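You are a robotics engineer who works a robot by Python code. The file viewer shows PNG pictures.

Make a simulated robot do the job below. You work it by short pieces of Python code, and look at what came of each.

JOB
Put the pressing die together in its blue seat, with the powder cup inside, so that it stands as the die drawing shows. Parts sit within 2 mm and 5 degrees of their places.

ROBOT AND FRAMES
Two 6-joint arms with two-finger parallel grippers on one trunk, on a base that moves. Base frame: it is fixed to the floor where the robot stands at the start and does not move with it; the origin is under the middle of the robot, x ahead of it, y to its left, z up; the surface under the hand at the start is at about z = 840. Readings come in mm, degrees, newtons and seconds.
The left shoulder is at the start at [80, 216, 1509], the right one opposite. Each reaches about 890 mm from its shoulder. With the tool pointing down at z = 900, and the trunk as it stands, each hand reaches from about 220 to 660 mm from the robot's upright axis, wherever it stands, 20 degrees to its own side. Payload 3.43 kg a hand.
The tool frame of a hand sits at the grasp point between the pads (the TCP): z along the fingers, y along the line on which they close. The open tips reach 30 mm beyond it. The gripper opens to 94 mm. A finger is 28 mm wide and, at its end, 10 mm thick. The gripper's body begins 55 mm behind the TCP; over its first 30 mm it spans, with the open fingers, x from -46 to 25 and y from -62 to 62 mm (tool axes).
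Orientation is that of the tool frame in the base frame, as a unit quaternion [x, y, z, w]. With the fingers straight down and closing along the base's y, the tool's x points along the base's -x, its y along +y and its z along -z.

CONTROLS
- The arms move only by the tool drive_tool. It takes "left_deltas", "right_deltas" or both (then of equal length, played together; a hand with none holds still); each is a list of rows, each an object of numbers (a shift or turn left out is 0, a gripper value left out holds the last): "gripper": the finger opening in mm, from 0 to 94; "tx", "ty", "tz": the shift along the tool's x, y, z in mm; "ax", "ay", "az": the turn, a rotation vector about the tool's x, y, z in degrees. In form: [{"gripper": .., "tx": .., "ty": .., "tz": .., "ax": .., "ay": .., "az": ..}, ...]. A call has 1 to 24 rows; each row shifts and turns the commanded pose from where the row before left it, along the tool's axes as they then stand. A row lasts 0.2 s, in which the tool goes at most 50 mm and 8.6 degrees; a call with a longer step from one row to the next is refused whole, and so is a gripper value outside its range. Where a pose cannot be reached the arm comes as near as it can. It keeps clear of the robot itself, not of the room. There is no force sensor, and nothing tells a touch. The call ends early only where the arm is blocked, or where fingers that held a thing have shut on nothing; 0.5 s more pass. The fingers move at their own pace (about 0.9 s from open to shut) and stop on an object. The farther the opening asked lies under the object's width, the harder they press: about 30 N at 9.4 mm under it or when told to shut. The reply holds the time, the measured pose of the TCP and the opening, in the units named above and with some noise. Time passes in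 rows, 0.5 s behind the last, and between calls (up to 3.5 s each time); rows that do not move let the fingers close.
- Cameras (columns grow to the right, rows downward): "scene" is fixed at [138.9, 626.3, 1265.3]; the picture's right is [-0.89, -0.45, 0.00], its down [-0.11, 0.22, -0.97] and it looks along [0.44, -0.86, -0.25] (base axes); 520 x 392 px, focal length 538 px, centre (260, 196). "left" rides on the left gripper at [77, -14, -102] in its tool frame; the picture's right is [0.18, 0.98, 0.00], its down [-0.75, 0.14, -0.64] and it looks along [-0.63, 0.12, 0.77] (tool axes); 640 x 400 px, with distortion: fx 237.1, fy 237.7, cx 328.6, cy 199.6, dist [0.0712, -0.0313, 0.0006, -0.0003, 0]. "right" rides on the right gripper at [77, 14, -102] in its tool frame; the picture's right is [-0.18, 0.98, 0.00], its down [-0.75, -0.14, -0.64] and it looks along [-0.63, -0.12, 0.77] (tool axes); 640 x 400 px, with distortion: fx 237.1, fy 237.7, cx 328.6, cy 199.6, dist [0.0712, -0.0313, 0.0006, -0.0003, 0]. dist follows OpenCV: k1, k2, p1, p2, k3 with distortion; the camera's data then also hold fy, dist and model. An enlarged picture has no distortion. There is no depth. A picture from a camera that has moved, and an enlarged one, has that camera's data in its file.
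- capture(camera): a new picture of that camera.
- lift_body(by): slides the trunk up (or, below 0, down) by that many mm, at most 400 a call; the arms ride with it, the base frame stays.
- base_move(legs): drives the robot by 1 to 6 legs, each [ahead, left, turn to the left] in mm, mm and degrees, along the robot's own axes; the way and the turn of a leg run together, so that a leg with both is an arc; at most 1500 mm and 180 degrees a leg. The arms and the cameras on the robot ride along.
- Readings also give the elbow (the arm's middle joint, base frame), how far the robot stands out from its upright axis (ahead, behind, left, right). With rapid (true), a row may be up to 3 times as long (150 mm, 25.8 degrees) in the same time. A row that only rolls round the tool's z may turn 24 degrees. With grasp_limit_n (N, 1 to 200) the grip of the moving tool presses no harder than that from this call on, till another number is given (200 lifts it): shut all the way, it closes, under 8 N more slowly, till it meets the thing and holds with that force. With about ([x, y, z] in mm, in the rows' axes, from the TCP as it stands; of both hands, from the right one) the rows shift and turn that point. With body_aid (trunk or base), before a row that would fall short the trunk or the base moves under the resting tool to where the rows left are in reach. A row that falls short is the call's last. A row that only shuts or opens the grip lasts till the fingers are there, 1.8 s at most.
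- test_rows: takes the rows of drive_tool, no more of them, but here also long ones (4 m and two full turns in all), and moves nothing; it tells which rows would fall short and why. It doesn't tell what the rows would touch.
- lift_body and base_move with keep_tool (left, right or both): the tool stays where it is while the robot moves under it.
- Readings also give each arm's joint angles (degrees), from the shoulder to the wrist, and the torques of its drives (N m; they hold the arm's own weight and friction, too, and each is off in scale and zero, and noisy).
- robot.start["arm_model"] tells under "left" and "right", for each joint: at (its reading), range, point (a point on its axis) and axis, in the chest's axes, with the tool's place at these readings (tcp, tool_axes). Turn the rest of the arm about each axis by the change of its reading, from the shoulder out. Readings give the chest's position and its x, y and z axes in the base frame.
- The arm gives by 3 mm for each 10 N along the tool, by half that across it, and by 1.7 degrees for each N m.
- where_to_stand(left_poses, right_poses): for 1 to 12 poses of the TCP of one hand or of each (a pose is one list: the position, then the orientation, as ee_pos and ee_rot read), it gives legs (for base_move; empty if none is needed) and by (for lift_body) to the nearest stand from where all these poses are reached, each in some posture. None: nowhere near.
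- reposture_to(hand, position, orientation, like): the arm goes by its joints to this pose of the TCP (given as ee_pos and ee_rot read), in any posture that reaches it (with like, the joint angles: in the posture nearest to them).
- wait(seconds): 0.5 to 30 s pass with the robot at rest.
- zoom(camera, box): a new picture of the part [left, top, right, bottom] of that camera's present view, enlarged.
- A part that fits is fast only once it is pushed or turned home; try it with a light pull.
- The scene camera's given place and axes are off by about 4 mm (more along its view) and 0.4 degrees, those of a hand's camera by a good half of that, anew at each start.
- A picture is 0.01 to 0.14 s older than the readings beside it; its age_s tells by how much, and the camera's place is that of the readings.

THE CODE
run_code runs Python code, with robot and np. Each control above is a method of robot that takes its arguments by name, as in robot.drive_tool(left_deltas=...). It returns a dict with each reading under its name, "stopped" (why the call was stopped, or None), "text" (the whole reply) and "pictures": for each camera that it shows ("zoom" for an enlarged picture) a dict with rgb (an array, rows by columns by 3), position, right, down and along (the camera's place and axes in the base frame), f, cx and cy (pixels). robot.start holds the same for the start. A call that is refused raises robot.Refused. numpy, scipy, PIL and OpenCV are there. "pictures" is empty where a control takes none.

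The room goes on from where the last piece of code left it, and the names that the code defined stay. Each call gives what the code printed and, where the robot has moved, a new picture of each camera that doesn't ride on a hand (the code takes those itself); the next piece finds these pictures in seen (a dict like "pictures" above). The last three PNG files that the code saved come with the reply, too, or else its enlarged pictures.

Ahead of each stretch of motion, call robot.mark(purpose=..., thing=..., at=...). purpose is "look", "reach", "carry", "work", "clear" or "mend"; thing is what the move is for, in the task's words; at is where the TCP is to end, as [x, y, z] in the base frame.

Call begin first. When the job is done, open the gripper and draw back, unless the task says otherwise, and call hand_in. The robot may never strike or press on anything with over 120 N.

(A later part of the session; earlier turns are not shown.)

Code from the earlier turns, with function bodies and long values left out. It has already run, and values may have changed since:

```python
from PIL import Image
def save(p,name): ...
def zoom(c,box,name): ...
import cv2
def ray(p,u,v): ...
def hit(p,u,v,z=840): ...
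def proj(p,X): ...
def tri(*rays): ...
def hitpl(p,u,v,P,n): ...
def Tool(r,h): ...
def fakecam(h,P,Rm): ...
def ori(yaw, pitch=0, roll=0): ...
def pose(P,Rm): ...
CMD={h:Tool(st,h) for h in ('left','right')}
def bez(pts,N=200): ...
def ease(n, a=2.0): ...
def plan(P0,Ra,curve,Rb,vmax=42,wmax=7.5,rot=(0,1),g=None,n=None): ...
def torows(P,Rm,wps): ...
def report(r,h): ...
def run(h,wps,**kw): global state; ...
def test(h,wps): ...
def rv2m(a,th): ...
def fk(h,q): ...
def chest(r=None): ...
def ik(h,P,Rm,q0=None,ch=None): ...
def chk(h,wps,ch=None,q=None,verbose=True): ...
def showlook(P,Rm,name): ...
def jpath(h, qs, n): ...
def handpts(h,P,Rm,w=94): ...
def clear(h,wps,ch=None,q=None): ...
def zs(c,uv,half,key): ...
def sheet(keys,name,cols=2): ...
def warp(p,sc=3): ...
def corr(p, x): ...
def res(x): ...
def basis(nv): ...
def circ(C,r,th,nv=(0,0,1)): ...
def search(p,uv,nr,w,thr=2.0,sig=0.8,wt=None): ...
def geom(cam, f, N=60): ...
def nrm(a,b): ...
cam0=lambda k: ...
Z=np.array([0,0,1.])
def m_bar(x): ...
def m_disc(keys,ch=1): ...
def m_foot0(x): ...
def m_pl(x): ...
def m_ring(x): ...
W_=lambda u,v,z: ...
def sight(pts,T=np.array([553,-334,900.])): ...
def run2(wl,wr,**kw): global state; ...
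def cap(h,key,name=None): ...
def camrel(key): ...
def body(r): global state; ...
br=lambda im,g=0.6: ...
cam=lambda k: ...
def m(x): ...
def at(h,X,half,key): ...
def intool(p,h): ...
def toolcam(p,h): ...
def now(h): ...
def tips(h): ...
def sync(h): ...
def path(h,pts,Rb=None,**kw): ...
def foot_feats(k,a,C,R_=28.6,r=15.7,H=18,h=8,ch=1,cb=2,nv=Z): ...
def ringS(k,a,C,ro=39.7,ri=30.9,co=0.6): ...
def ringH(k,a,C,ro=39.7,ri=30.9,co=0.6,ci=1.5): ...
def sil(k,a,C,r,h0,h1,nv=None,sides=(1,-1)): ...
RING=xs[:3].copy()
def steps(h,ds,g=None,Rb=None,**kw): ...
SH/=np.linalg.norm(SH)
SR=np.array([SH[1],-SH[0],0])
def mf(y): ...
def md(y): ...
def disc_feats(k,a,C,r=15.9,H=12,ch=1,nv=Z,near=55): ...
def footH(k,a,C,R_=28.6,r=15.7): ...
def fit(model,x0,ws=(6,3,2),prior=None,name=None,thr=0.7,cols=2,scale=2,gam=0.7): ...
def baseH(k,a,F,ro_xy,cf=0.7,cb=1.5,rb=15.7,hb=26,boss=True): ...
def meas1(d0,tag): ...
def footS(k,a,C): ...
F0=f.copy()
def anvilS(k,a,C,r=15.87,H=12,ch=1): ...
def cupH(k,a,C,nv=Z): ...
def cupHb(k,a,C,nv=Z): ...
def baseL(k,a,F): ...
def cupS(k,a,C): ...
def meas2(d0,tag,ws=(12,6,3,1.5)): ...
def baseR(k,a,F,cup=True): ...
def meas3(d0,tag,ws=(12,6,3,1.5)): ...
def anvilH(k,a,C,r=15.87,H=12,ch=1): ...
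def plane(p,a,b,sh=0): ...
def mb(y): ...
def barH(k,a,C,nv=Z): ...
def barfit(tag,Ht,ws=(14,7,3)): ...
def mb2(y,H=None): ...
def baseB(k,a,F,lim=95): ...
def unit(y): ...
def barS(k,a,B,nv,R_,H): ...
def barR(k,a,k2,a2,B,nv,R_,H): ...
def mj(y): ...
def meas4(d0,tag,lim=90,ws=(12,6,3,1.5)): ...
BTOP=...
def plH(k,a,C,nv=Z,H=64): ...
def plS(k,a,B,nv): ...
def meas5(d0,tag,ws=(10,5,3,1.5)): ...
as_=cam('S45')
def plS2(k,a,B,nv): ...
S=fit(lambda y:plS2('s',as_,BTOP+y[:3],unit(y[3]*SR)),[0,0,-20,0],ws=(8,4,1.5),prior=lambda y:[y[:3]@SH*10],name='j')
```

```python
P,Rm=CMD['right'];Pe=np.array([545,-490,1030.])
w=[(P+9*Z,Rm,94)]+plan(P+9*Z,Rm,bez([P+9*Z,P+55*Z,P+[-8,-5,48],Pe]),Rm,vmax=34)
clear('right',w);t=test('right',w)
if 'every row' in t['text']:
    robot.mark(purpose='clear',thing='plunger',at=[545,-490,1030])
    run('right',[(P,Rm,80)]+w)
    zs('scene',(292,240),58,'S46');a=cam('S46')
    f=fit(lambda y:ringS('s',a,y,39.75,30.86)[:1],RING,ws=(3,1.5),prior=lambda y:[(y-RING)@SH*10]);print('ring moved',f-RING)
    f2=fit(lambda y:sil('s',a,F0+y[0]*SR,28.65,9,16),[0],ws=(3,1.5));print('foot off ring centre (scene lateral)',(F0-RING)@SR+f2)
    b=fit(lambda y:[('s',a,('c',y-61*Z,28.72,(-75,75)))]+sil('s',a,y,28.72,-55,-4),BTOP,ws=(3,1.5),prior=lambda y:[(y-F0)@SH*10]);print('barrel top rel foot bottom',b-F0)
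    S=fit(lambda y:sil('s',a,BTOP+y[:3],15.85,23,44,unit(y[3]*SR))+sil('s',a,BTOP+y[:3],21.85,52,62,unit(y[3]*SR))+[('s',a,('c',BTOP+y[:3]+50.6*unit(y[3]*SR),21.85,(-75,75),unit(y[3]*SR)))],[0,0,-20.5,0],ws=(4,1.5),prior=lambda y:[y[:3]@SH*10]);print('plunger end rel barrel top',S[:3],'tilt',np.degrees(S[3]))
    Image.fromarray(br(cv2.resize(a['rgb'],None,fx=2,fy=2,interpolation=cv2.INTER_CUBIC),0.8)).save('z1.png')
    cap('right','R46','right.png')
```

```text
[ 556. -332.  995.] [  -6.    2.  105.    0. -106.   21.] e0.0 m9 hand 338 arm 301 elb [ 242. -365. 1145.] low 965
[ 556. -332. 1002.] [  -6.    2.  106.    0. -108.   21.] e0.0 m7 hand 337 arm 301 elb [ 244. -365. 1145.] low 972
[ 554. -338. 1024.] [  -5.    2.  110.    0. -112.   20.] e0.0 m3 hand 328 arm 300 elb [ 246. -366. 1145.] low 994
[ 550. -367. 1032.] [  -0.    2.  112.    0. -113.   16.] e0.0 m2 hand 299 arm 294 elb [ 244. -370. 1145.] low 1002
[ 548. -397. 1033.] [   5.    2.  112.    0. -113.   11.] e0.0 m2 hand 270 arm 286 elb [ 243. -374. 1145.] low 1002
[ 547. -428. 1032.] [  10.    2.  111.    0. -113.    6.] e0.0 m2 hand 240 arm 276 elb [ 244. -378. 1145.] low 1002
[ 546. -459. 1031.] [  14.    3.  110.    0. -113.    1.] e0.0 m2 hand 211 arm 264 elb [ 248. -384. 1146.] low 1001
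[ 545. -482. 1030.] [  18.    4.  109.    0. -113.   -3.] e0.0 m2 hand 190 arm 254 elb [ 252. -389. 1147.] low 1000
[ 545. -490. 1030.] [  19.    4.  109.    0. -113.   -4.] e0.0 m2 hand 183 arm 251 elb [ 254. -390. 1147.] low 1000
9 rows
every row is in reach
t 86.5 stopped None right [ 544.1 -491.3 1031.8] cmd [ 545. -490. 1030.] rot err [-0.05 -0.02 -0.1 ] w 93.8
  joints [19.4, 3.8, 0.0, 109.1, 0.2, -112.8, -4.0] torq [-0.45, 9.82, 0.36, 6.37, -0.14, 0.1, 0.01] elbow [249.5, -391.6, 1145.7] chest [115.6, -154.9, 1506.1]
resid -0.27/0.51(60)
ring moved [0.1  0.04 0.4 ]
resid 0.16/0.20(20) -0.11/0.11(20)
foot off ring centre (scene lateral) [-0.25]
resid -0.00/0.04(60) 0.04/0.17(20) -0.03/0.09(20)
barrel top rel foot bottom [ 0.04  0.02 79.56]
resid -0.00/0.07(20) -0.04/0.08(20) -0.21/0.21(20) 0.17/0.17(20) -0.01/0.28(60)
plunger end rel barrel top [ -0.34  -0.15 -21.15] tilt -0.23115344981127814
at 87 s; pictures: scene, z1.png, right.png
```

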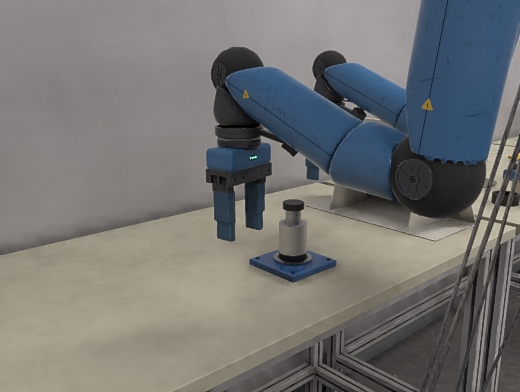

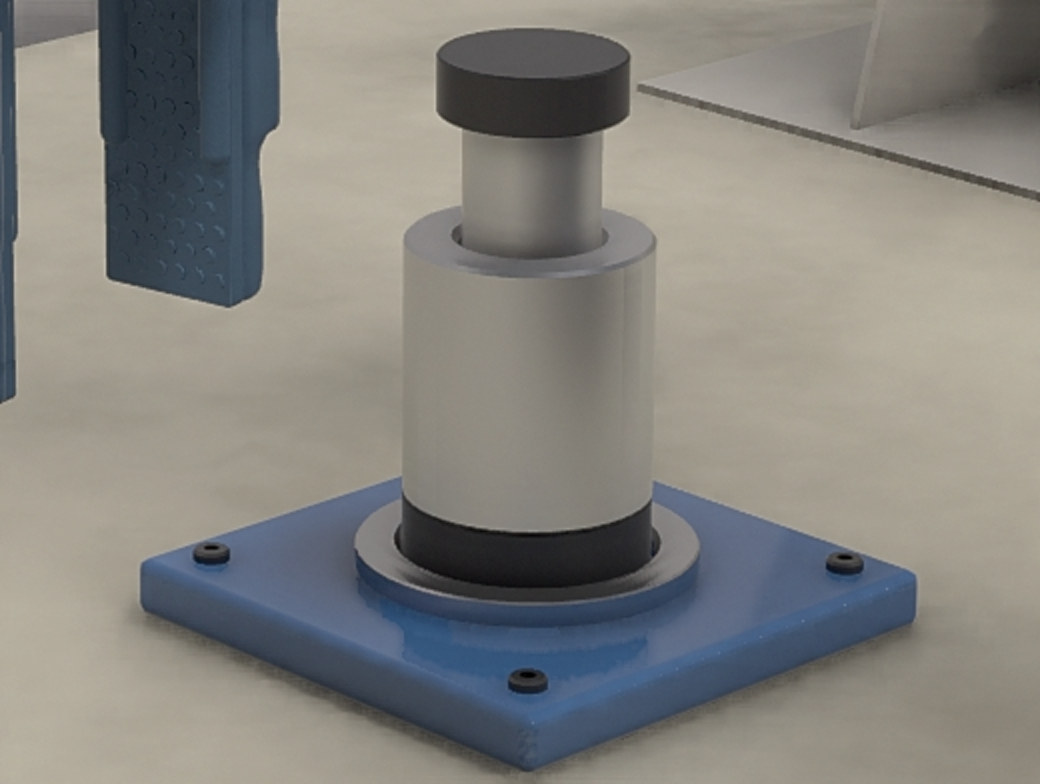

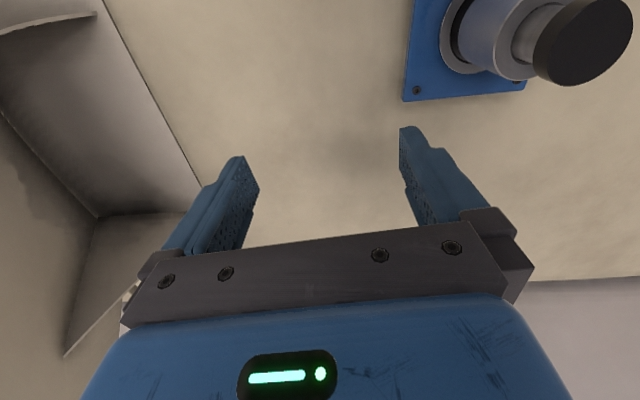

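Request:
hand_in()

```text
Handed in.
```

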